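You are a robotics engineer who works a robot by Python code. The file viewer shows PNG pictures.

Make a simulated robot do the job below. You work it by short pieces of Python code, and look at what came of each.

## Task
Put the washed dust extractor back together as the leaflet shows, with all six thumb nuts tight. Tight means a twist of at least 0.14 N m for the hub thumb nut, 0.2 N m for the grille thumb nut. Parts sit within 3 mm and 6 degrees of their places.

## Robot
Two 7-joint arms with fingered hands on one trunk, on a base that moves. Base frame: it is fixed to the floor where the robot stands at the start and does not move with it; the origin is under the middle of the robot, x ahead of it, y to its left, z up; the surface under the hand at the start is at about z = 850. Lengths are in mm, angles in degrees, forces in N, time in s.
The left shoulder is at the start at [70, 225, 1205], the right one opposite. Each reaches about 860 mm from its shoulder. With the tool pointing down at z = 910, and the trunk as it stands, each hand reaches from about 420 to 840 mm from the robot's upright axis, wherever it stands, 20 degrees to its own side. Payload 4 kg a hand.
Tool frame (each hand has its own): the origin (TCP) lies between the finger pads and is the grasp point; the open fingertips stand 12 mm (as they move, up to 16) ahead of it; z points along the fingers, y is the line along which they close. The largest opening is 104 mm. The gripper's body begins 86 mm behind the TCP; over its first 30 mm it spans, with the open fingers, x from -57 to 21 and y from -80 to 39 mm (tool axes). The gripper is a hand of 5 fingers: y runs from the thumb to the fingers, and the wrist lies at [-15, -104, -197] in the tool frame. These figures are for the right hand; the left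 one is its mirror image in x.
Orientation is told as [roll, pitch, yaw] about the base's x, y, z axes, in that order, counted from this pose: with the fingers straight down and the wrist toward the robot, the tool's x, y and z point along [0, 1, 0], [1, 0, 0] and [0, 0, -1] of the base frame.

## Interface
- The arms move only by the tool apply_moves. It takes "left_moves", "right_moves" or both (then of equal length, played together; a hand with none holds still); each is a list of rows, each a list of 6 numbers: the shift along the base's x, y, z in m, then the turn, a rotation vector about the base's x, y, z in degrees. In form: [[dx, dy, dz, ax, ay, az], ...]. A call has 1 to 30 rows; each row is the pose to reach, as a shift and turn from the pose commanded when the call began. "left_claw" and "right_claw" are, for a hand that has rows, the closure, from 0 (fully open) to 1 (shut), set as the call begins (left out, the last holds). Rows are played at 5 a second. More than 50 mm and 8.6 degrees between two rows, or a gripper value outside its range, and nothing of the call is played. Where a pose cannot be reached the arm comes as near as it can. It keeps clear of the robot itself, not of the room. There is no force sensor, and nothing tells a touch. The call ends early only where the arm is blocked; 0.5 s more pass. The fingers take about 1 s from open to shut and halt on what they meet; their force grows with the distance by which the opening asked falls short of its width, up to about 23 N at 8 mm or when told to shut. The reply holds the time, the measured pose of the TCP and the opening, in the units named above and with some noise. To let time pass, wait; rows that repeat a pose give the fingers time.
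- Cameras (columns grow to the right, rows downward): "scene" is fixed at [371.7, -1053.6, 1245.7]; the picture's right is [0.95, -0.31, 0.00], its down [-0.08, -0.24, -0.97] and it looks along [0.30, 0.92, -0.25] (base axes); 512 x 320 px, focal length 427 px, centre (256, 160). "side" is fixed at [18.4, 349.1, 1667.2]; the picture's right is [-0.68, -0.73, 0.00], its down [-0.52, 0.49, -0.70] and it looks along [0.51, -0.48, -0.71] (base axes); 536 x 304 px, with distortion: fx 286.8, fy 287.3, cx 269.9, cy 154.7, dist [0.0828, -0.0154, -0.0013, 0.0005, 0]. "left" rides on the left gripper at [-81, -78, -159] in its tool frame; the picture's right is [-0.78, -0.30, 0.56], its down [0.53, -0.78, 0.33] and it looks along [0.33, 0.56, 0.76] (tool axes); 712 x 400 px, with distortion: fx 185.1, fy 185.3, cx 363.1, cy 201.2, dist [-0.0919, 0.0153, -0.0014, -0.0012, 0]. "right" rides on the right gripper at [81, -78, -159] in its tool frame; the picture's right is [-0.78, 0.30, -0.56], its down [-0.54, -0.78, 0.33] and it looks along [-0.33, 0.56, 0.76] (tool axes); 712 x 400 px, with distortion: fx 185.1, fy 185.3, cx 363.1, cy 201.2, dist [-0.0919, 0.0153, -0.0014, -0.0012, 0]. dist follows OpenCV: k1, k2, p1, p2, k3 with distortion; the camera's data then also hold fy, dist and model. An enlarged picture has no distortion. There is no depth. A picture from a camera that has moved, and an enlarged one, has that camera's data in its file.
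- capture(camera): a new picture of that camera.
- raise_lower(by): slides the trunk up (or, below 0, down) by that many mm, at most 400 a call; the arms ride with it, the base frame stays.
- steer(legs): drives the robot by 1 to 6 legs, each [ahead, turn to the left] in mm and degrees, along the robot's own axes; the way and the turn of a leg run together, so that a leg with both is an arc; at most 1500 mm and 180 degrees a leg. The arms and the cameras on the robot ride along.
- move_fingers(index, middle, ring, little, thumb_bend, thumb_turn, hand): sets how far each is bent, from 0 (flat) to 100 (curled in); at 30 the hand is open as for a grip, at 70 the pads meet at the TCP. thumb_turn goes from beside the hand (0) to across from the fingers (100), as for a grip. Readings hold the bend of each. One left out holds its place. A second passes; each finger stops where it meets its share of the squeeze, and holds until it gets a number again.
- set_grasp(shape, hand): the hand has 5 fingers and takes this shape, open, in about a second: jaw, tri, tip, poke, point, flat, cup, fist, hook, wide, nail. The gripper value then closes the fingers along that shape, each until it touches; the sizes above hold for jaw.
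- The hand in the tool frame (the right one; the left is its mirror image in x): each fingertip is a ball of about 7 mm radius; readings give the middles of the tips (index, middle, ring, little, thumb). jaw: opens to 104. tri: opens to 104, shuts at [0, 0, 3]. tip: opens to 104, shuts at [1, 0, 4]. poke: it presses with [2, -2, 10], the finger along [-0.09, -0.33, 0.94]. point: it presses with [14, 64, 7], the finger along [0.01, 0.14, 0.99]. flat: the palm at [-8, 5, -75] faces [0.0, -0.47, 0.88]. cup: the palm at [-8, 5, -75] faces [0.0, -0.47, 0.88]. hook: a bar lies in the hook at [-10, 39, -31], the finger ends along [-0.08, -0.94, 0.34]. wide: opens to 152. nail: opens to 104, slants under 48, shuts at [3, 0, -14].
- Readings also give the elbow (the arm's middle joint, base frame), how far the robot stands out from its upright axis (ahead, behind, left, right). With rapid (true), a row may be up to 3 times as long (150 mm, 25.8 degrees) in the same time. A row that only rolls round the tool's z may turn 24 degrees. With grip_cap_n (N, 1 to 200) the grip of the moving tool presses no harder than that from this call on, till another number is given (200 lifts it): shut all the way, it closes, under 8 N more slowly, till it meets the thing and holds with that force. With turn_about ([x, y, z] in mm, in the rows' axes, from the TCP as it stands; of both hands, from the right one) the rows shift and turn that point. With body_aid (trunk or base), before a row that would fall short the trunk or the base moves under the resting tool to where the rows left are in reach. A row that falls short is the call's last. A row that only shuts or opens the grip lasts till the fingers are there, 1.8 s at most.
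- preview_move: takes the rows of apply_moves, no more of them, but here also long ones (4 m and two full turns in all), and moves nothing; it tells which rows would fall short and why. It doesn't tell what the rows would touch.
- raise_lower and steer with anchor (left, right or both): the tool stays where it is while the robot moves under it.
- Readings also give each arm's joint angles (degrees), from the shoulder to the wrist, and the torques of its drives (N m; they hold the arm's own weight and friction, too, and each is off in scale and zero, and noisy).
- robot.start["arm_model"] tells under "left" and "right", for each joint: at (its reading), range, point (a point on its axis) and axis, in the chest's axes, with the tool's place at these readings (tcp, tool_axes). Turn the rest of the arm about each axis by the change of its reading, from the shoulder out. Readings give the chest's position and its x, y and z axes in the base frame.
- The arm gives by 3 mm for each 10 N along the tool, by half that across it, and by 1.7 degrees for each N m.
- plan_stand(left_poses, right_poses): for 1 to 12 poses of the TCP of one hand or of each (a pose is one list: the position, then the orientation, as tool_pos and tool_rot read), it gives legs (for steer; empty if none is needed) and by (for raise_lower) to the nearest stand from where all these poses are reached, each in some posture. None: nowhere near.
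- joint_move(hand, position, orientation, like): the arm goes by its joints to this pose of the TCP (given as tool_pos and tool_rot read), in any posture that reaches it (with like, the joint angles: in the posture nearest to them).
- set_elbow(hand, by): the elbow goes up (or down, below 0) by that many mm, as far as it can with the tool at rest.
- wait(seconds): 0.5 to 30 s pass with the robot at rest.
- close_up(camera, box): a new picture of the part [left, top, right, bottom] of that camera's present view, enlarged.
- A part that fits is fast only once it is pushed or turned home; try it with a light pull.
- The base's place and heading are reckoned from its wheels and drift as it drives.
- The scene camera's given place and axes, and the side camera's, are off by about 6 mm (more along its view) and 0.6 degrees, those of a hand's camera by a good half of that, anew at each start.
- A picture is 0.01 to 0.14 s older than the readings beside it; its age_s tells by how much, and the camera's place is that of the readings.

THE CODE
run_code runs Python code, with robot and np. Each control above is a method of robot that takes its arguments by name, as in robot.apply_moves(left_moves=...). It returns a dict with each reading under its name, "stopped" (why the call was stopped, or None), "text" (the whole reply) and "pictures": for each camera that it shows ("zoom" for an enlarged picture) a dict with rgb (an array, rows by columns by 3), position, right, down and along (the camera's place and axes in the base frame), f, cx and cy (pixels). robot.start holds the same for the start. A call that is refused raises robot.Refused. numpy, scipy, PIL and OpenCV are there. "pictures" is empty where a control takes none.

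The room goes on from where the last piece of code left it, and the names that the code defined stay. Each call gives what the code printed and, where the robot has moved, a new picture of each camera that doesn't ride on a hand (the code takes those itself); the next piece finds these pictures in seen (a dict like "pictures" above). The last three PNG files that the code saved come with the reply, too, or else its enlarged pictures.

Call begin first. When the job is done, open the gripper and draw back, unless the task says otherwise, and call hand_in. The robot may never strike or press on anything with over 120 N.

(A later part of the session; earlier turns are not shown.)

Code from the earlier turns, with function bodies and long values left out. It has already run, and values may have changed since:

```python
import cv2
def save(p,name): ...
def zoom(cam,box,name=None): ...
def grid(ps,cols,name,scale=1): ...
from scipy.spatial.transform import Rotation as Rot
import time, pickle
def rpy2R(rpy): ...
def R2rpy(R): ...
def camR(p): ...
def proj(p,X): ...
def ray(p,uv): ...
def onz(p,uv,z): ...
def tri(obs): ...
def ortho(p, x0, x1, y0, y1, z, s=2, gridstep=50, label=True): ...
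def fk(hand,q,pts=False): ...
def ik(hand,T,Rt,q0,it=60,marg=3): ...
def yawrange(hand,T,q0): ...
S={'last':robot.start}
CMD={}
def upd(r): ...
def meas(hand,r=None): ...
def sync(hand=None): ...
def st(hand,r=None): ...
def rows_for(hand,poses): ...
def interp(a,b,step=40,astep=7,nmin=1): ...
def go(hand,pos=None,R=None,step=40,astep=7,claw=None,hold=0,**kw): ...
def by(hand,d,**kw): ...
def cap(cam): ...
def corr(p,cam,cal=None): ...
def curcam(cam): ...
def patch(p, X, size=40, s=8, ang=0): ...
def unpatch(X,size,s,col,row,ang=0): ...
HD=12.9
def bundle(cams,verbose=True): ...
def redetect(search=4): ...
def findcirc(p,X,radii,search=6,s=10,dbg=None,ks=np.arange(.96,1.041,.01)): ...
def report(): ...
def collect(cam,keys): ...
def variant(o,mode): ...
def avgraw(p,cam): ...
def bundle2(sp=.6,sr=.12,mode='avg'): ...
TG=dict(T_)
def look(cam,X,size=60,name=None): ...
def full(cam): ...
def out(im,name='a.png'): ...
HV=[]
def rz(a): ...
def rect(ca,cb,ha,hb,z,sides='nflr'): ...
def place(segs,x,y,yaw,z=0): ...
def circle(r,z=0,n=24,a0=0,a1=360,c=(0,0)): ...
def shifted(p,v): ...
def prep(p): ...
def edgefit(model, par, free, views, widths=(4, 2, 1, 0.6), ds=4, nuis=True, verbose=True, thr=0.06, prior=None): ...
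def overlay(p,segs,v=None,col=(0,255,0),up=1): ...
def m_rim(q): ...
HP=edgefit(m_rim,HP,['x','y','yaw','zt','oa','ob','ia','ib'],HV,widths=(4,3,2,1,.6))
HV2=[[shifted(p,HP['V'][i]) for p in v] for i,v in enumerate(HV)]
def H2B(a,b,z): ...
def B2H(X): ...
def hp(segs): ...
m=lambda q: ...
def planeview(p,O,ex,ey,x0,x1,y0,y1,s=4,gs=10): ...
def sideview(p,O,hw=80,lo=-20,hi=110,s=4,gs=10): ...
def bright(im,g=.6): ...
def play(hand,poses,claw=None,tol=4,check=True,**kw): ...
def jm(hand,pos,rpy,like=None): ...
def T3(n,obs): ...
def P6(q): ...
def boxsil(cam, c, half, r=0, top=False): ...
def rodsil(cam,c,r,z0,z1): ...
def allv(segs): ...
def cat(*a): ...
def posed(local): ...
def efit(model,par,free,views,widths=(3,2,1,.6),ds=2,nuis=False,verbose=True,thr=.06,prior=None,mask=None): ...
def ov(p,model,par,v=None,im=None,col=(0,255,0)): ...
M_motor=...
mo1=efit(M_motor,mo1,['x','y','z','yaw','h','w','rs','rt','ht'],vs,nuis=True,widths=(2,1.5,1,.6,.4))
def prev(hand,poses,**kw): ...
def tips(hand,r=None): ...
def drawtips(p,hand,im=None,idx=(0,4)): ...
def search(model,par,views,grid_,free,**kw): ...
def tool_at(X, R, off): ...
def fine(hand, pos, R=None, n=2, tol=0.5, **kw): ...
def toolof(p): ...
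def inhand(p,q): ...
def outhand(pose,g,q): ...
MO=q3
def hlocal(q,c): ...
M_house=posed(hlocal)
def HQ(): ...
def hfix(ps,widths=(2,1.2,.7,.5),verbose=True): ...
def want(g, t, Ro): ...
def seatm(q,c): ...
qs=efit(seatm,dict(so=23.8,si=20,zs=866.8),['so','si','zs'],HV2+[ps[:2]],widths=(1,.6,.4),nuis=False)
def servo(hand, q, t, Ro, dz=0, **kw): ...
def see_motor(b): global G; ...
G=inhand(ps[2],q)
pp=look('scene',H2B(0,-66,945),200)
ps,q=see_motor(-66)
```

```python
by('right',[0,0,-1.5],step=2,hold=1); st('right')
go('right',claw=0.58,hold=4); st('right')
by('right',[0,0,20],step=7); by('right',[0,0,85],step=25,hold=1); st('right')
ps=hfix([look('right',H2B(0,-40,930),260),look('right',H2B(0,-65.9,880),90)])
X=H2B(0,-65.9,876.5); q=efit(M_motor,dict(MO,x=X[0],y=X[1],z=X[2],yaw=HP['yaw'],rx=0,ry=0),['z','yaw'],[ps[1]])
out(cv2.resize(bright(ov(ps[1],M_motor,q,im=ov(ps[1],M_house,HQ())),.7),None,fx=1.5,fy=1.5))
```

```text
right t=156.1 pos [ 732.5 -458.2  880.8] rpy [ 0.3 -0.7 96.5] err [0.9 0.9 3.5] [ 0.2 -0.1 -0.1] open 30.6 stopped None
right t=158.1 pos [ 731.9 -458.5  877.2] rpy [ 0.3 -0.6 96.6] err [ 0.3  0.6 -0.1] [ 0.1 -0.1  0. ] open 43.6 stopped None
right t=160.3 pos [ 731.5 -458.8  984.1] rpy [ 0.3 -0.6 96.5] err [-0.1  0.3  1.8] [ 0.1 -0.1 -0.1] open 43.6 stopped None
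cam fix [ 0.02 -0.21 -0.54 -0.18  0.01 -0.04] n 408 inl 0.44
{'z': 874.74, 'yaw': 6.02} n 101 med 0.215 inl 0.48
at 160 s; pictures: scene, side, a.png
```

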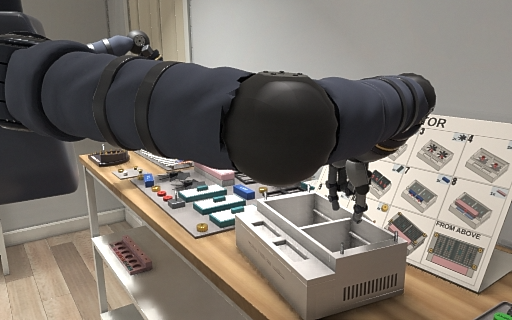

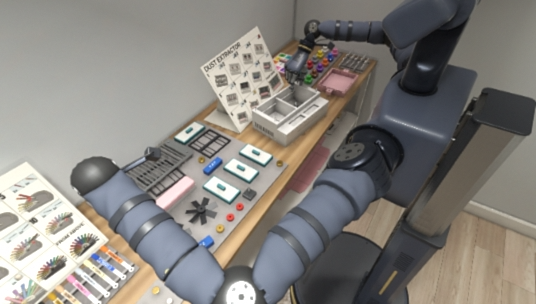

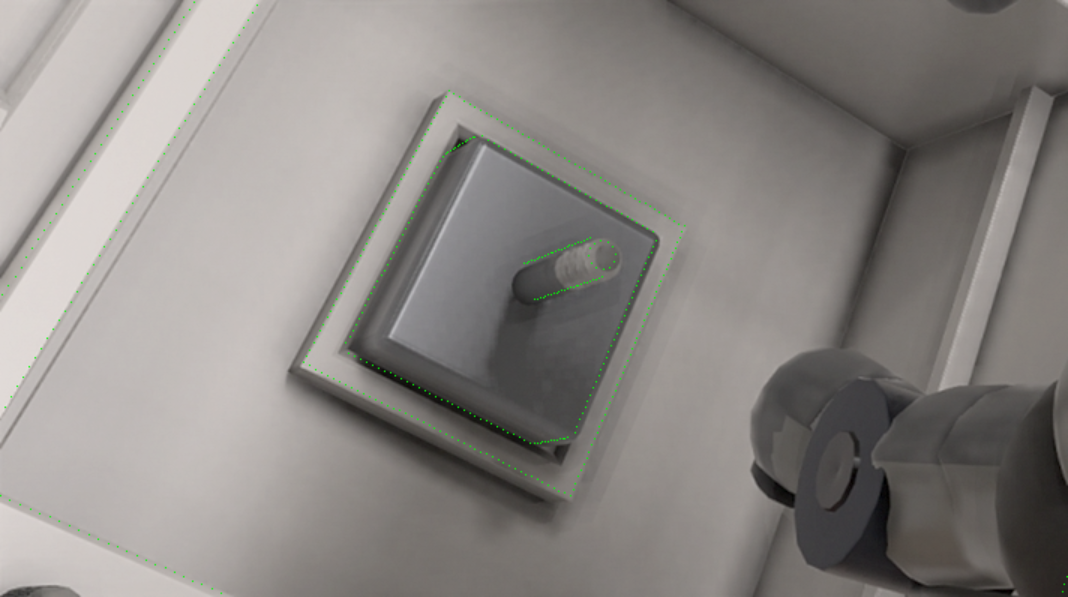

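```python
by('right',[0,0,30])
Rg=rpy2R([0,0,mo1['yaw']+90])
go('right',tool_at([mo1['x'],mo1['y'],1010],Rg,[2,-.5,0]),Rg,claw=0.56)
go('right',tool_at([mo1['x'],mo1['y'],905],Rg,[2,-.5,0]),Rg,step=25,hold=2); st('right')
p=look('right',[mo1['x'],mo1['y'],885],110); q=efit(M_motor,dict(mo1,rx=0,ry=0),['x','y','yaw'],[p])
T,R=toolof(p); print(inhand(p,q)[0]); im1=drawtips(p,'right',ov(p,M_motor,q))
d=tool_at([q['x'],q['y'],873.2],Rg,[2,-.5,0])-T; print(d)
by('right',[d[0],d[1],-10],step=8); by('right',[0,0,d[2]+10],step=8,hold=2); st('right')
r=go('right',claw=1.0,hold=3,grip_cap_n=15); st('right'); print(r['right_fingertips'])
p=look('right',[q['x'],q['y'],885],90); q1=efit(M_motor,q,['x','y','yaw'],[p]); G=inhand(p,q1); print(G[0]); MO=q1
by('right',[0,0,30],step=8,hold=1); st('right')
p=look('right',meas('right')[0],90); q3=efit(M_motor,outhand(toolof(p),G,MO),['x','y','yaw','rx','ry','z'],[p],prior={'z':.05}); G=inhand(p,q3); print(G[0])
grid([im1,ov(p,M_motor,q3)],2,'a.png')
```

```text
right t=165.8 pos [502.3   3.  904.4] rpy [  0.2   0.  103.4] err [-1.5  0.2 -0.6] [-0.   0.2  0.1] open 45.2 stopped None
{'x': 501.0, 'y': 1.95, 'yaw': 13.35} n 109 med 0.066 inl 0.89
[ 1.80970592 -0.23790677 29.54290565]
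[  0.07132846   0.26105414 -30.20611305]
right t=167.6 pos [503.2   3.9 873.4] rpy [  0.1   0.  103.4] err [-0.6  0.8 -1.4] [-0.   0.1  0.1] open 45.2 stopped None
right t=169.3 pos [503.1   3.8 873.4] rpy [  0.1   0.  103.4] err [-0.7  0.7 -1.4] [-0.   0.1  0.1] open 30.5 stopped None
[[1.0, 20.1, 4.1], [-8.2, -4.0, -55.1], [-24.1, -6.5, -62.1], [-35.4, -8.0, -67.7], [0.1, -25.0, 2.4]]
{'x': 501.49, 'y': 1.62, 'yaw': 13.64} n 104 med 0.062 inl 0.84
[ 3.09766139 -1.63840928 -0.83145446]
right t=170.7 pos [505.1   4.1 904.5] rpy [  0.1   0.  103.3] err [ 1.3  1.  -0.3] [-0.   0.1 -0. ] open 30.5 stopped None
{'x': 502.56, 'y': 1.36, 'yaw': 13.22, 'rx': 0.18, 'ry': -0.6, 'z': 904.72} n 106 med 0.092 inl 0.8
[ 3.20052127 -1.74566654 -0.82484583]
at 171 s; pictures: scene, side, a.png
```

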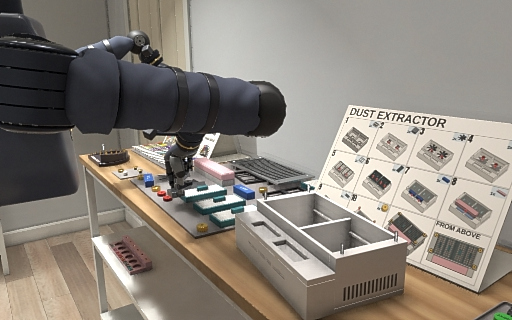

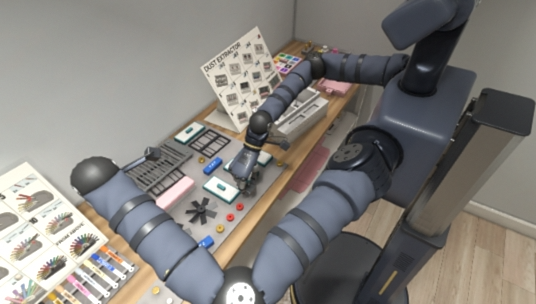

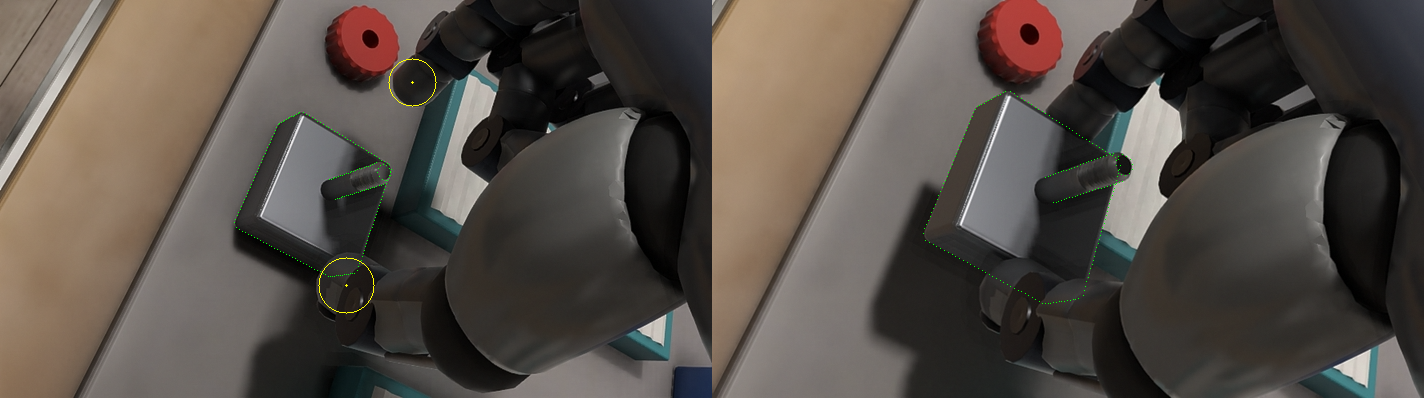

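```python
by('right',[0,0,110],step=25)
T,R=want(G,H2B(0,65.9,1010),rz(HP['yaw']))
go('right',T,R,step=30); go('right',T-[0,0,40],R,step=20,hold=2); st('right')
ps,q=see_motor(66)
servo('right',q,H2B(0,65.9,950),rz(HP['yaw']),step=15); by('right',[0,0,-35],step=15,hold=1); st('right')
ps,q=see_motor(66)
servo('right',q,H2B(0,65.9,886),rz(HP['yaw']),step=10,hold=1); st('right')
ps,q=see_motor(66)
out(cv2.resize(bright(ov(ps[1],M_motor,q,im=ov(ps[1],M_house,HQ())),.7),None,fx=1.5,fy=1.5))
```

```text
right t=176.3 pos [ 718.6 -325.4  968.9] rpy [ 0.9  0.3 95.9] err [ 0.9  0.7 -0.2] [-0.1  0.2  0.3] open 30.2 stopped None
cam fix [-0.51 -0.21 -0.75  0.06  0.01 -0.05] n 457 inl 0.53
{'x': 714.1, 'y': -328.47, 'yaw': 4.45, 'rx': -0.88, 'ry': 0.76, 'z': 968.82} 107 0.65
in housing [ -0.67  65.66 968.82] yaw -1.21 in hand [ 3.89 -1.55 -0.81] 30.2
right t=178.1 pos [ 718.5 -325.5  914.6] rpy [ 0.2 -0.7 96.6] err [ 0.2  0.2 -0.8] [ 0.   0.3 -0.2] open 30.1 stopped None
cam fix [ 0.06  0.31 -0.06 -0.18 -0.1  -0.06] n 387 inl 0.56
{'x': 715.14, 'y': -327.4, 'yaw': 6.14, 'rx': -0.29, 'ry': -0.28, 'z': 914.16} 105 0.67
in housing [  0.48  66.62 914.16] yaw 0.48 in hand [ 3.94 -1.35 -0.8 ] 30.1
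right t=179.2 pos [ 717.4 -326.6  886.9] rpy [ 0.  -0.6 96.7] err [-0.6 -0.1 -0.3] [-0.3 -0.2  0.3] open 30.1 stopped None
cam fix [ 0.44  0.75 -0.94 -0.14 -0.03 -0.08] n 358 inl 0.53
{'x': 714.48, 'y': -328.3, 'yaw': 5.35, 'rx': -0.38, 'ry': -0.21, 'z': 886.33} 105 0.67
in housing [ -0.27  65.78 886.33] yaw -0.3 in hand [ 3.99 -1.34 -0.79] 30.1
at 179 s; pictures: scene, side, a.png
```

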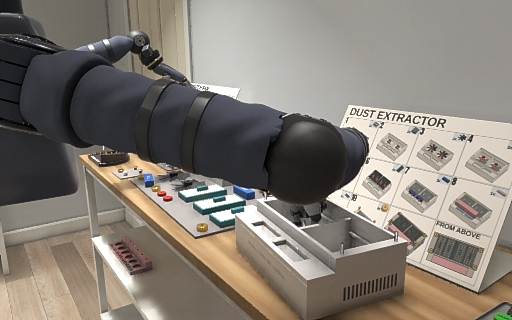

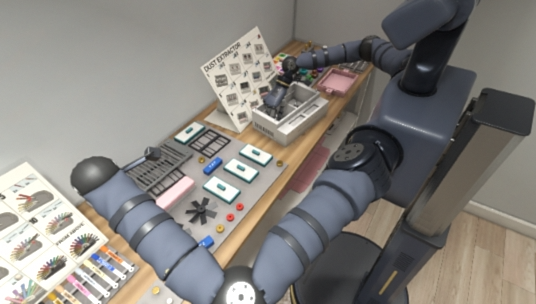

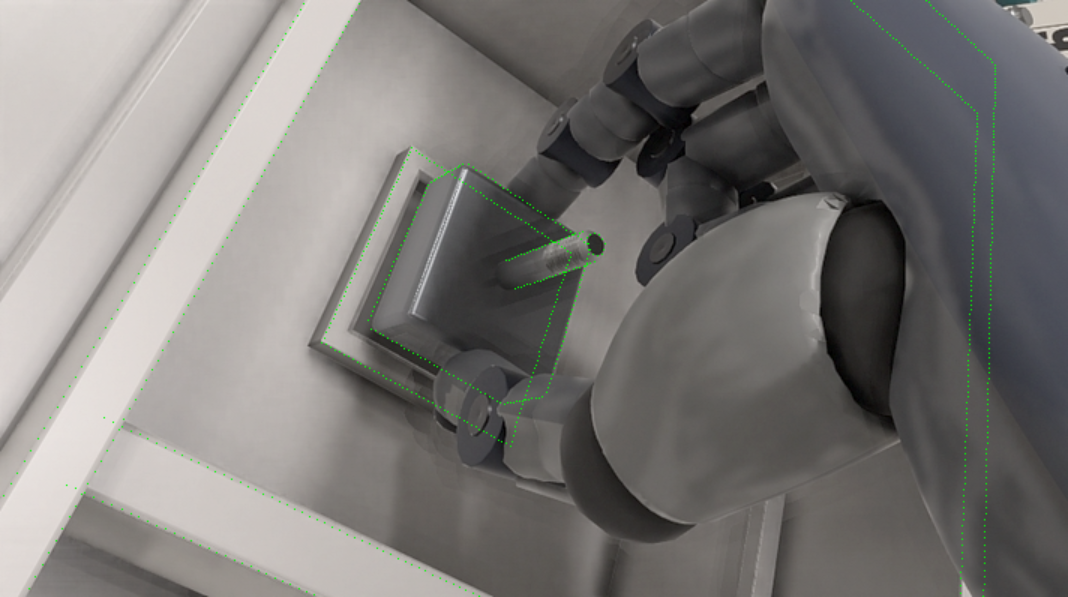

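```python
by('right',[0,0,-8],step=2,hold=2); st('right')
go('right',claw=0.58,hold=4); st('right')
by('right',[0,0,20],step=7); by('right',[0,0,85],step=25,hold=1); st('right')
ps=hfix([look('right',H2B(0,40,930),260),look('right',H2B(0,65.9,880),90)])
X=H2B(0,65.9,875.5); q=efit(M_motor,dict(MO,x=X[0],y=X[1],z=X[2],yaw=HP['yaw'],rx=0,ry=0),['z','yaw'],[ps[1]])
out(cv2.resize(bright(ov(ps[1],M_motor,q,im=ov(ps[1],M_house,HQ())),.7),None,fx=1.5,fy=1.5))
```

```text
right t=180.5 pos [ 718.2 -325.7  880.9] rpy [ 0.  -0.7 96.6] err [0.2 0.8 1.7] [-0.2 -0.2  0.2] open 30.1 stopped None
right t=182.5 pos [ 717.6 -326.4  878.6] rpy [ 0.  -0.7 96.1] err [-0.4  0.1 -0.6] [-0.2 -0.2 -0.3] open 42.9 stopped None
right t=184.7 pos [ 717.6 -325.6  984.7] rpy [-0.1 -0.7 96.1] err [-0.4  0.9  0.5] [-0.2 -0.3 -0.3] open 42.8 stopped None
cam fix [ 0.14 -0.17 -0.65  0.05 -0.07 -0.05] n 362 inl 0.52
{'z': 876.41, 'yaw': 4.51} n 109 med 0.312 inl 0.28
at 185 s; pictures: scene, side, a.png
```

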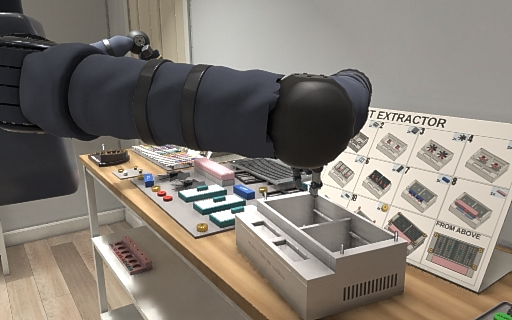

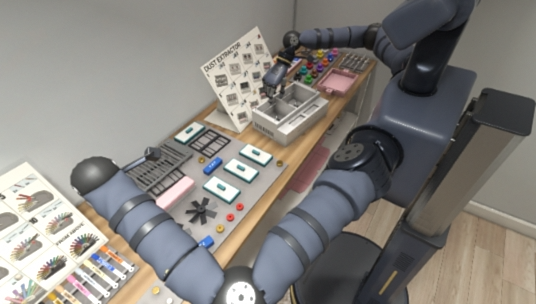

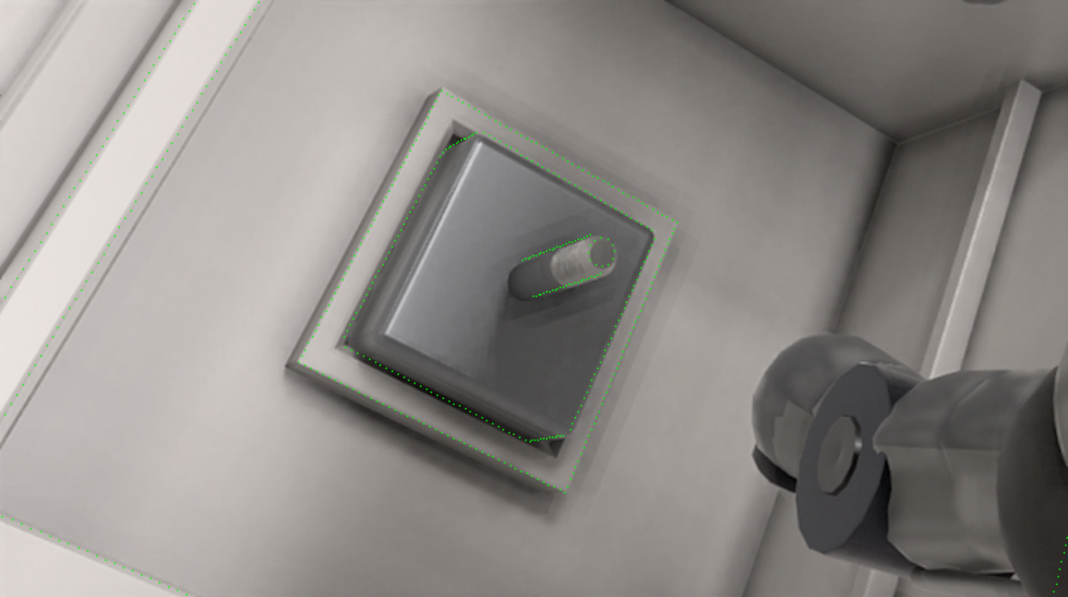

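```python
by('right',[0,0,40])
HV3=[]
for pos,rpy in [([720,-350,1030],[0,0,100]),([760,-420,1040],[0,0,40]),([790,-470,1040],[0,-10,-5]),([740,-330,1030],[0,0,0])]:
    go('right',pos,rpy,hold=2)
    HV3.append([p for p in [look('right',H2B(-20,70,930),190),look('right',H2B(-20,-70,930),190),look('right',H2B(0,66,890),80),look('right',H2B(0,-66,890),80)] if p is not None])
def hfull(q,c):
    z=q['z']; s=rect(0,0,q['oa'],q['ob'],0)+rect(0,0,q['ia'],q['ib'],0)
    s+=rect(0,q['sb'],q['so'],q['so'],q['zs'])+rect(0,-q['sb'],q['so'],q['so'],q['zs'])
    s+=rect(0,0,63.4,q['dw'],q['zv'],'lr')
    s+=rect((-q['oa']+q['da'])/2,0,(-q['oa']-q['da'])/2,q['ob'],q['zd'],'nlr')
    return allv(s)
HF=dict(x=HP['x'],y=HP['y'],z=HP['zt'],yaw=HP['yaw'],oa=HP['oa'],ob=HP['ob'],ia=HP['ia'],ib=HP['ib'],sb=65.9,so=23.8,zs=-79,dw=3.2,zv=-10.5,da=-118.4,zd=-23.9)
t0=time.time()
HF=efit(posed(hfull),HF,list(HF),HV3+HV,nuis=True,widths=(1.5,1,.6,.4),ds=6); print(time.time()-t0); print(HF['V'].round(2))
grid([ov(v[k],posed(hfull),HF,HF['V'][i]) for i,v in enumerate(HV3) for k in (0,1)],2,'a.png')
```

```text
{'x': 721.16, 'y': -394.02, 'z': 944.93, 'yaw': 5.72, 'oa': 69.35, 'ob': 146.86, 'ia': 63.44, 'ib': 128.64, 'sb': 66.33, 'so': 23.86, 'zs': -78.94, 'dw': 3.54, 'zv': -12.12, 'da': -118.54, 'zd': -24.0} n 4386 med 0.13 inl 0.71
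31.122938632965088
[[ 0.09 -0.45 -0.15 -0.02  0.07 -0.1 ]
 [ 0.47  0.24  0.81 -0.09  0.05 -0.01]
 [ 0.03  0.51 -0.43 -0.08 -0.01 -0.06]
 [-0.03 -0.16 -0.1   0.03  0.03  0.01]
 [ 0.15  0.48  0.04 -0.01  0.12  0.04]
 [-0.3  -0.52 -0.34 -0.04  0.01 -0.01]
 [-0.41 -0.11  0.17  0.07 -0.05  0.09]]
at 192 s; pictures: scene, side, a.png
```

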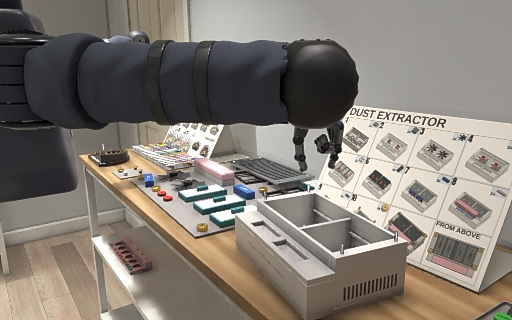

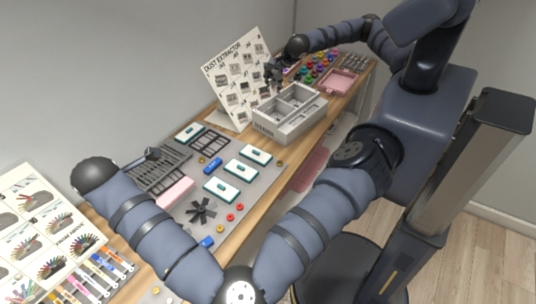

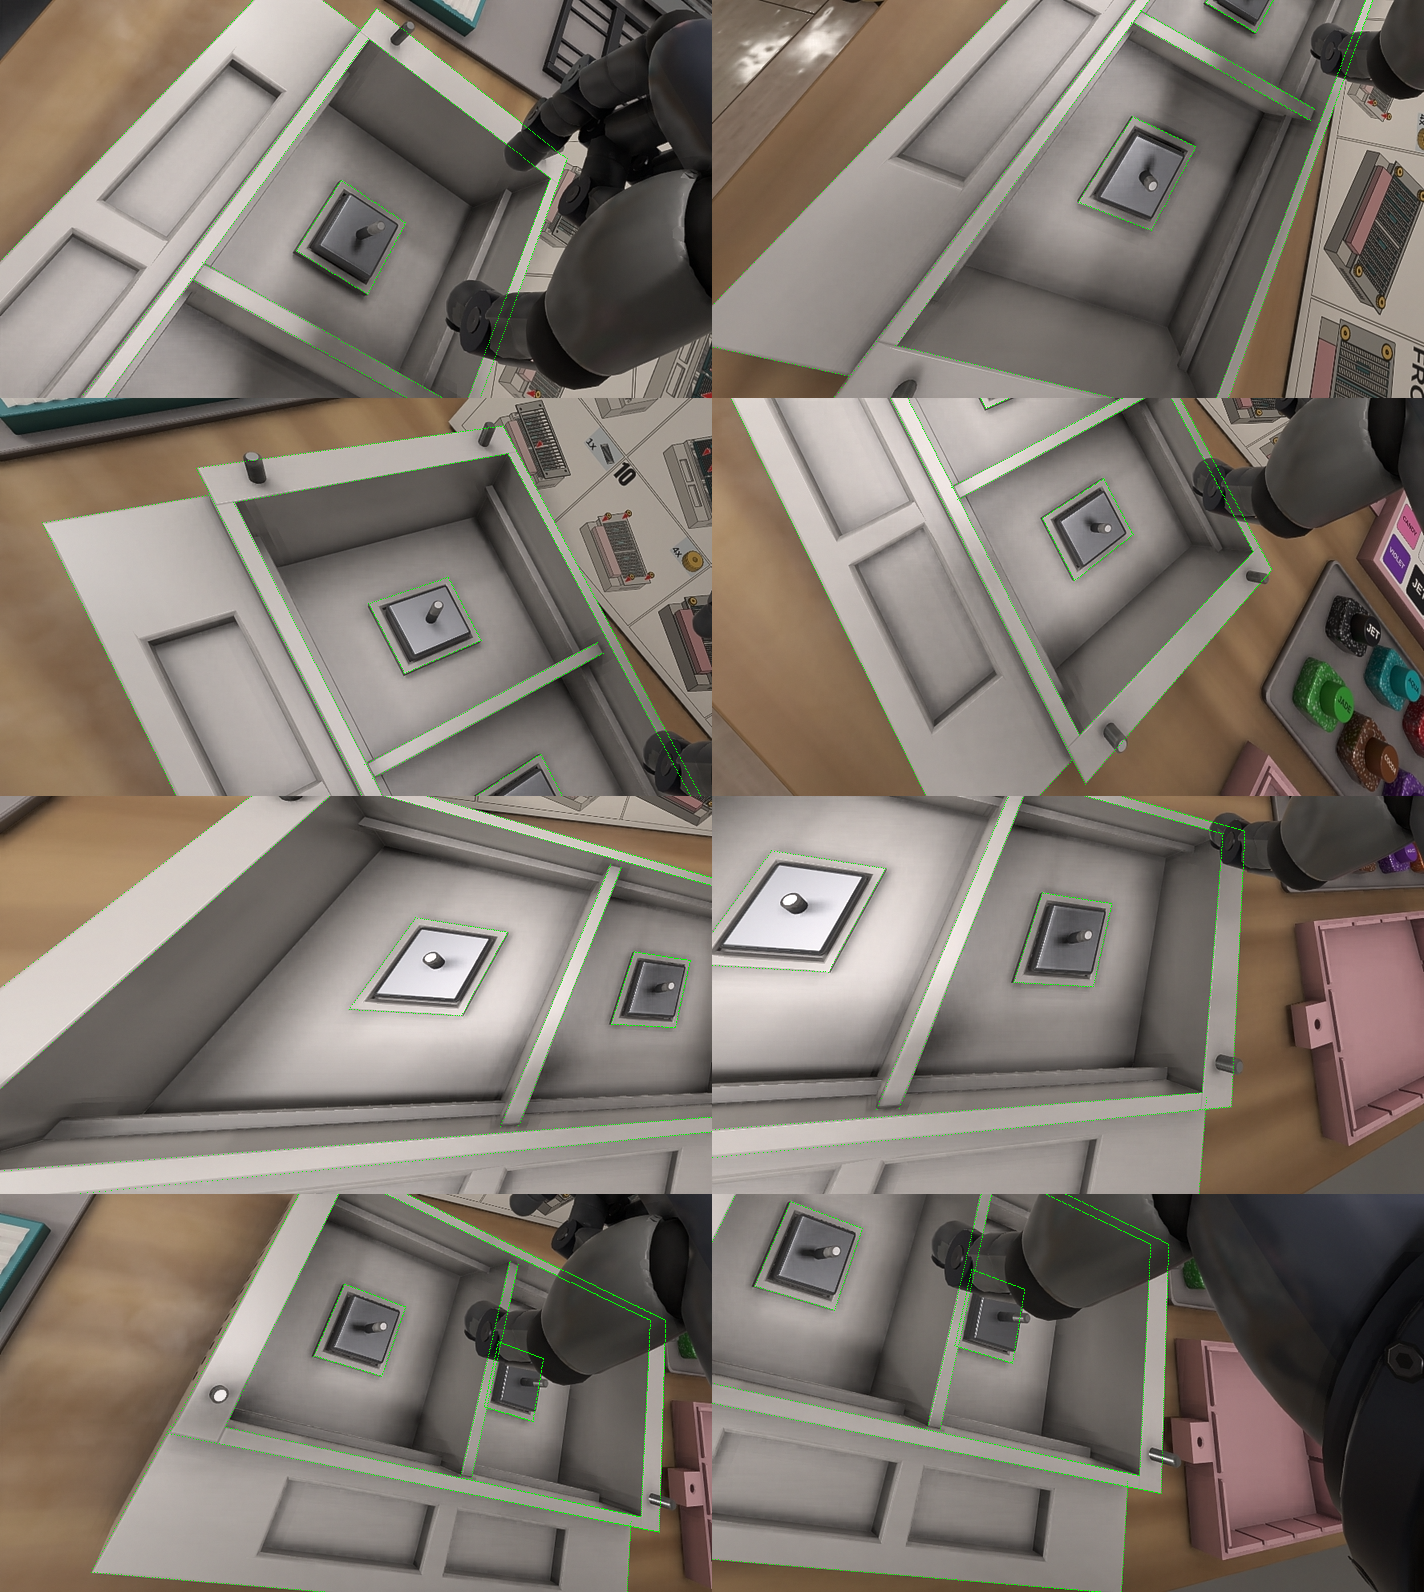

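```python
for sz in (40,120,240,320):
    p=look('right',TG['gC']+[20,-20,0] if sz>100 else TG['gC'],sz)
    if p is None: continue
    Y,uv,sc,k=findcirc(p,TG['gC'],[11.6],search=3,ks=[.98,.99,1,1.01]); print(sz,round(p['f']),Y.round(2),(np.array(uv)-[p['cx'],p['cy']])/p['f']*1000,sc.round(2),k)
HP.update(x=HF['x'],y=HF['y'],yaw=HF['yaw'],zt=HF['z'],oa=HF['oa'],ob=HF['ob'],ia=HF['ia'],ib=HF['ib'],so=HF['so'],zs=HF['z']+HF['zs'],dw=HF['dw'],zv=HF['z']+HF['zv'],da=HF['da'],zd=HF['z']+HF['zd'])
M_house=posed(lambda q,c: hfull(HF,c))
HVs=[[shifted(p,HF['V'][i]) for p in v] for i,v in enumerate(HV3+HV)]
M_rod=posed(lambda q,c: cat(rodsil(c,[0,0],2.95,-15,-2),allv(circle(2.0,0,12))))
ROD={}
for n,(a,b,z) in dict(s1=(0,66.3,905),s2=(0,-66.3,905),nl=(-53,137.5,964),fl=(53,137.5,964),nr=(-53,-137.5,964),fr=(53,-137.5,964)).items():
    X=H2B(a,b,z); q=efit(M_rod,dict(x=X[0],y=X[1],z=z,yaw=0),['x','y','z'],HVs,widths=(2,1.5,1,.6,.4)); ROD[n]=q; print(n,B2H(P6(q)[0]).round(2))
ims=[]
for n,q in ROD.items():
    for vi in (0,1,3,4,5,6):
        X=P6(q)[0]; best=None
        for p in HVs[vi]:
            u=proj(p,X)
            if 25<u[0]<687 and 25<u[1]<373 and (best is None or p['f']>best['f']): best=p
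        if best is None: ims.append(np.zeros((200,200,3),np.uint8)); continue
        u=proj(best,X).astype(int); ims.append(cv2.resize(ov(best,M_rod,q)[u[1]-25:u[1]+25,u[0]-25:u[0]+25],(200,200),interpolation=cv2.INTER_CUBIC))
grid(ims,6,'a.png')
```

```text
40 1121 [ 535.55 -173.69  872.09] [-1835.39464947  1132.91244438] 1.4 0.99
120 569 [ 535.49 -173.69  872.09] [-1835.9351214   1133.48946999] 1.57 0.99
240 399 [ 535.47 -173.75  872.09] [-1835.54481759  1133.74592395] 1.31 0.99
320 343 [ 535.49 -173.77  872.09] [-1835.1745593   1133.57489968] 1.39 0.99
{'x': 714.97, 'y': -328.47, 'z': 905.03} n 296 med 0.117 inl 0.65
s1 [  0.38  65.84 905.03]
{'x': 727.89, 'y': -460.36, 'z': 904.87} n 314 med 0.168 inl 0.6
s2 [  0.09 -66.67 904.87]
{'x': 655.53, 'y': -262.29, 'z': 963.46} n 188 med 0.107 inl 0.82
nl [-52.17 137.62 963.46]
{'x': 759.54, 'y': -251.71, 'z': 963.15} n 186 med 0.14 inl 0.62
fl [ 52.37 137.78 963.15]
{'x': 682.89, 'y': -535.86, 'z': 963.67} n 186 med 0.141 inl 0.62
nr [ -52.21 -137.32  963.67]
{'x': 786.87, 'y': -525.9, 'z': 963.17} n 215 med 0.172 inl 0.56
fr [  52.25 -137.77  963.17]
at 192 s; pictures: a.png
```

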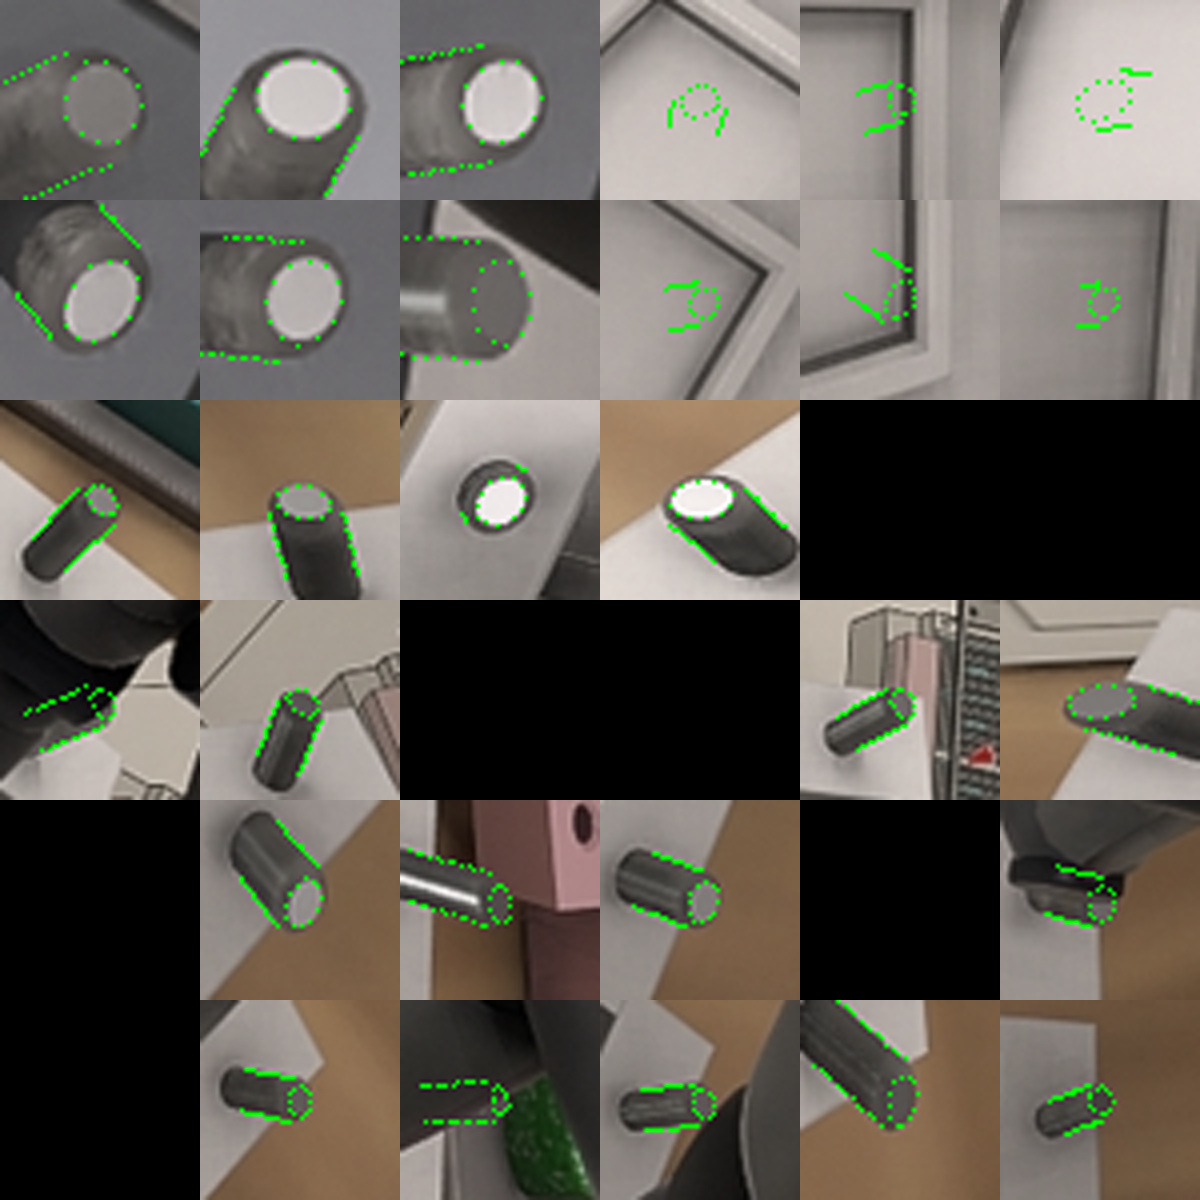

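```python
upd(robot.set_grasp(shape='tri',hand='right'))
go('left',[560,420,1080],[0,0,20])
go('right',[660,-100,1040],[0,0,50],claw=0.66)
FV=[]
for pos,rpy in [([650,60,980],[0,0,30]),([570,130,960],[0,0,65]),([520,110,980],[0,0,100])]:
    go('right',pos,rpy,hold=2); st('right'); FV.append(look('right',[558.2,156,870],120))
M_hub=posed(lambda q,c: allv(circle(q['r'],0,24)+circle(q['rh'],0,12)))
fan2=efit(M_hub,dict(x=558.2,y=156,z=875.5,yaw=0,r=11.8,rh=3.2),['x','y','z','r','rh'],FV,nuis=True,widths=(2,1.5,1,.6,.4),thr=.03)
ps=look('scene',P6(fan2)[0],80)
grid([bright(ov(p,M_hub,fan2,v)) for p,v in zip(FV,fan2['V'])]+[bright(sideview(ps,P6(fan2)[0],44,-30,18,8,4))],2,'a.png')
```

```text
right t=198.2 pos [650.9  58.6 978.9] rpy [ 0.4 -0.1 30.1] err [ 0.9 -1.4 -1.1] [0.4 0.1 0.1] open 34.7 stopped None
right t=200.1 pos [583.5 118.4 964.4] rpy [-0.1  0.  58.9] err [ 13.5 -11.6   4.4] [-0.  -0.1 -6.1] open 34.7 stopped None
Traceback (most recent call last):
  File "code47", line 7, in <module>
    go('right',pos,rpy,hold=2); st('right'); FV.append(look('right',[558.2,156,870],120))
    ~~^^^^^^^^^^^^^^^^^^^^^^^^
  File "code8", line 36, in go
    return play(hand,interp(a,b,step,astep)+[b]*hold,claw,**kw)
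  File "code28", line 14, in play
    st(hand); raise RuntimeError('off target: '+r['text'][:300]+' ... '+r['text'][-300:])
              ^^^^^^^^^^^^^^^^^^^^^^^^^^^^^^^^^^^^^^^^^^^^^^^^^^^^^^^^^^^^^^^^^^^^^^^^^^^
RuntimeError: off target: clock: 200.1
left_tool_pos: [559.8, 419.5, 1082.1]
left_tool_rot: [0.0, -0.2, 19.9]
left_opening: 103.8
left_shape: jaw
left_bend: [30.0, 30.0, 30.0, 30.0, 30.0, 97.0]
left_fingertips: [[-5.3, 57.3, 3.1], [10.3, 59.3, 4.1], [28.5, 60.8, 0.3], [43.0, 57.5, -19.3], [0.0, -59.9, 1.7]]
left_joint angles ... urn about the tool's z of: [0.0, -30.0]
trunk travel left (down, up): [-709.0, 231.0]
robot x, y, heading: [163.5, -287.4, 12.9]
stands out: [617.0, 270.0, 667.0, 308.0]
chest position: [165.9, -285.4, 1213.1]
chest axes: [[0.9751, 0.2218, -0.0002], [-0.2218, 0.9751, -0.0004], [0.0001, 0.0005, 1.0]]
at 200 s; pictures: scene, side, 377_zoom.png
```

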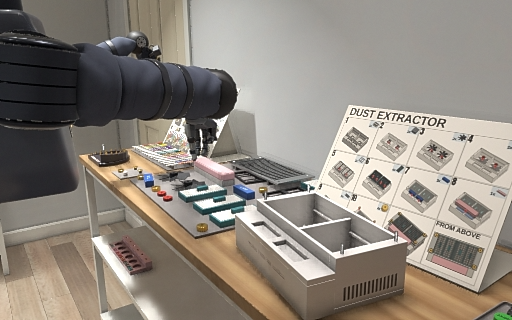

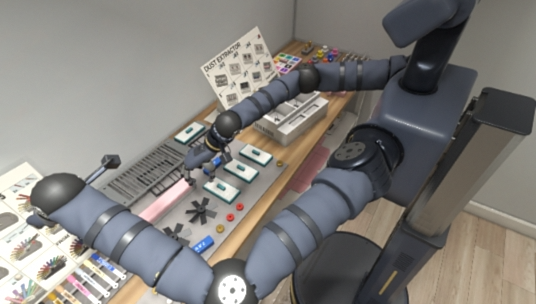

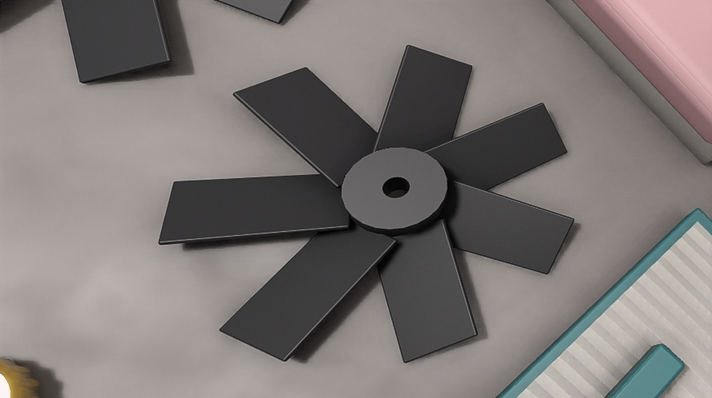

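```python
print(S['last']['right_joint angles']); sync('right')
_go=go
def go(hand,pos=None,R=None,step=40,astep=7,claw=None,hold=0,pre=None,**kw):
    a=CMD[hand]
    if R is not None and np.shape(R)==(3,): R=rpy2R(R)
    b=(a[0] if pos is None else np.array(pos,float), a[1] if R is None else R)
    big=np.linalg.norm(b[0]-a[0])>50 or Rot.from_matrix(b[1]@a[1].T).magnitude()>np.radians(20)
    if pre or (pre is None and big):
        r=robot.preview_move(**{hand+'_moves':[[float(x) for x in row] for row in rows_for(hand,interp(a,b,60,15))]})
        if 'every row is in reach' not in r['text']: raise RuntimeError('PREVIEW '+r['text'][:500])
    return play(hand,interp(a,b,step,astep)+[b]*hold,claw,**kw)
go('right',[620,-100,1060],[0,0,40]); go('right',[680,-620,1080],[0,0,20])
upd(robot.set_grasp(shape='tri',hand='left'))
go('left',[600,280,1000],[0,0,HD],claw=0.66)
FV=[FV[0]]; FV1=[]
for pos,rpy in [([590,290,960],[0,0,HD]),([560,190,960],[0,0,-40]),([590,150,960],[0,0,40])]:
    go('left',pos,rpy,hold=2); st('left'); FV.append(look('left',[558.2,156,870],120)); FV1.append(look('left',[531,272.8,870],120))
M_hub=posed(lambda q,c: allv(circle(q['r'],0,24)+circle(q['rh'],0,12)))
FV=[p for p in FV if p is not None]; FV1=[p for p in FV1 if p is not None]
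fan2=efit(M_hub,dict(x=558.2,y=156,z=875.5,yaw=0,r=11.8,rh=3.2),['x','y','z','r','rh'],FV,nuis=True,widths=(2,1.5,1,.6,.4),thr=.03)
ps=look('scene',P6(fan2)[0],80)
grid([bright(ov(p,M_hub,fan2,v)) for p,v in zip(FV,fan2['V'])]+[bright(sideview(ps,P6(fan2)[0],44,-30,18,8,4))],2,'a.png')
```

```text
[82.0, -21.1, -90.4, 59.8, 58.6, -58.9, 41.8]
left t=209.1 pos [589.8 289.2 961.4] rpy [ 0.2  0.1 13. ] err [-0.2 -0.8  1.4] [0.2 0.1 0.1] open 34.0 stopped None
left t=211.4 pos [560.7 189.5 961.9] rpy [ -0.2   0.  -40.2] err [ 0.7 -0.5  1.9] [-0.2  0.1 -0.2] open 33.8 stopped None
left t=214.3 pos [591.2 150.8 960.7] rpy [-0.3 -0.1 39.8] err [1.2 0.8 0.7] [-0.2 -0.3 -0.2] open 33.8 stopped None
{'x': 558.18, 'y': 155.08, 'z': 877.44, 'r': 12.96, 'rh': 3.25} n 144 med 0.006 inl 0.99
at 214 s; pictures: scene, side, a.png
```

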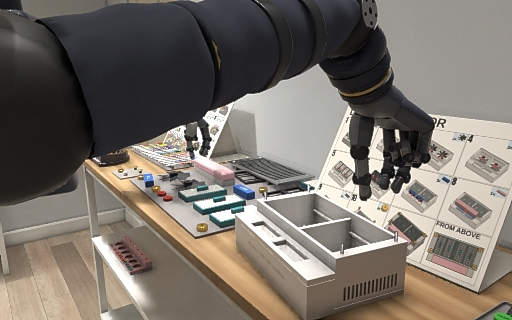

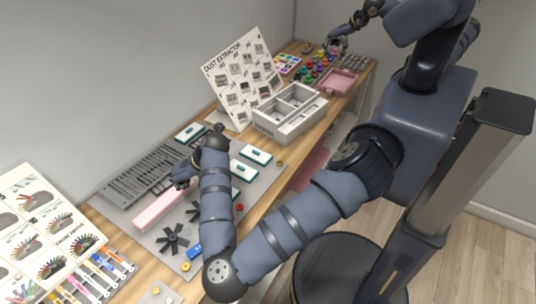

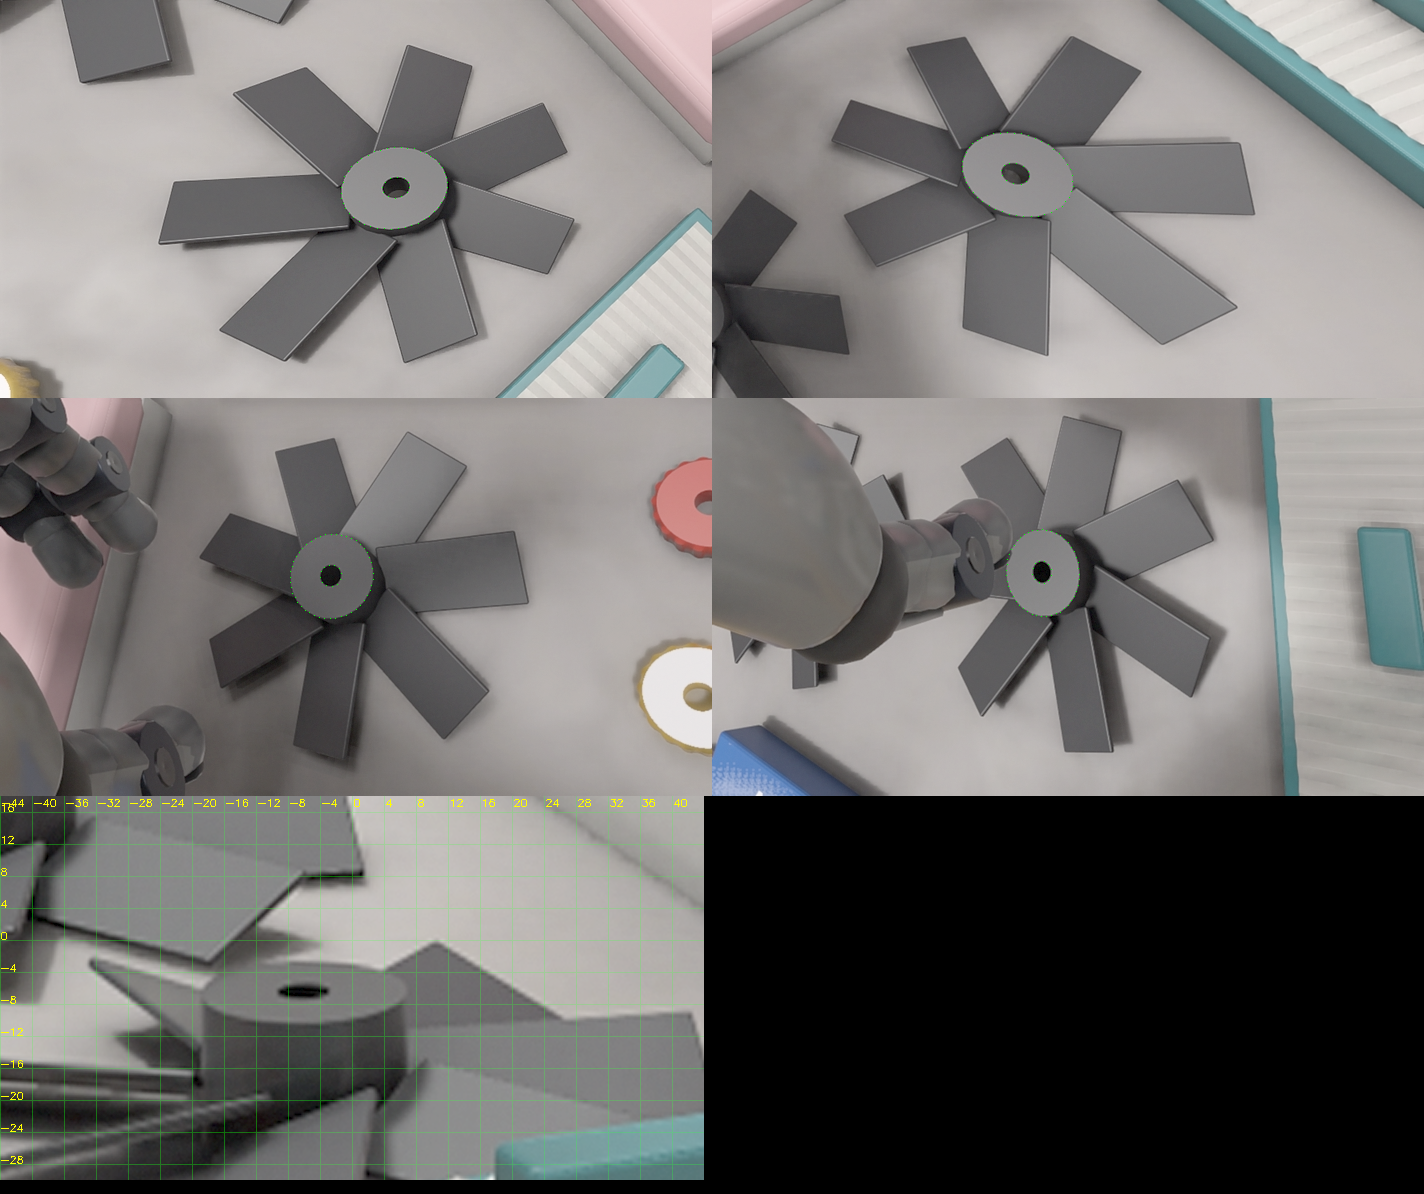

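```python
def fanlocal(q,c):
    S_,V_=allv(circle(12.96,0,24)+circle(3.25,0,12))
    for k in range(7):
        Rb=rz(k*360/7)@Rot.from_euler('x',q['pitch'],degrees=True).as_matrix(); o=np.array([0,0,q['zb']])
        s,v=boxsil(Rb.T@(c-o),[(q['R']+22)/2,0,0],[(q['R']-22)/2,q['w'],q['t']],0.)
        s=np.array(s); v=[vv and not(abs(a[0,0]-22)<1e-3 and abs(a[1,0]-22)<1e-3) for a,vv in zip(s,v)]
        S_+=list(s@Rb.T+o); V_+=v
    return S_,V_
M_fan=posed(fanlocal)
F0=dict(fan2,pitch=25,zb=-14,R=51,w=10.5,t=.6,yaw=0)
FVs=[shifted(p,v) for p,v in zip(FV,fan2['V'])]
q=search(M_fan,F0,FVs[1:3],[dict(yaw=a,pitch=b) for a in (-4,0,4) for b in (0,-50)],['yaw','pitch','zb','R','w'],widths=(4,2,1),thr=.05)
fan2=efit(M_fan,q,['x','y','z','yaw','pitch','zb','R','w','t'],FV,nuis=True,widths=(1.5,1,.6,.4))
grid([bright(ov(p,M_fan,fan2,v)) for p,v in zip(FV,fan2['V'])],2,'a.png')
for p in FV: efit(M_fan,dict(fan2,rx=0,ry=0),['x','y','z','yaw','rx','ry'],[p],widths=(1.5,1,.6,.4))
```

```text
{'yaw': 0.44, 'pitch': 23.18, 'zb': -12.83, 'R': 51.3, 'w': 10.45} 617 0.95
{'x': 558.11, 'y': 155.19, 'z': 877.61, 'yaw': 0.23, 'pitch': 21.58, 'zb': -12.27, 'R': 51.33, 'w': 10.57, 't': -0.28} n 1207 med 0.067 inl 0.85
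{'x': 558.2, 'y': 154.66, 'z': 877.61, 'yaw': 0.21, 'rx': 0.01, 'ry': -0.03} n 308 med 0.054 inl 0.84
{'x': 557.65, 'y': 155.3, 'z': 877.82, 'yaw': 0.32, 'rx': -0.14, 'ry': 0.02} n 307 med 0.063 inl 0.82
{'x': 558.31, 'y': 155.21, 'z': 877.86, 'yaw': 0.28, 'rx': 0.17, 'ry': -0.04} n 305 med 0.069 inl 0.91
{'x': 558.32, 'y': 155.47, 'z': 876.81, 'yaw': 0.12, 'rx': -0.16, 'ry': 0.06} n 284 med 0.067 inl 0.87
at 214 s; pictures: a.png
```

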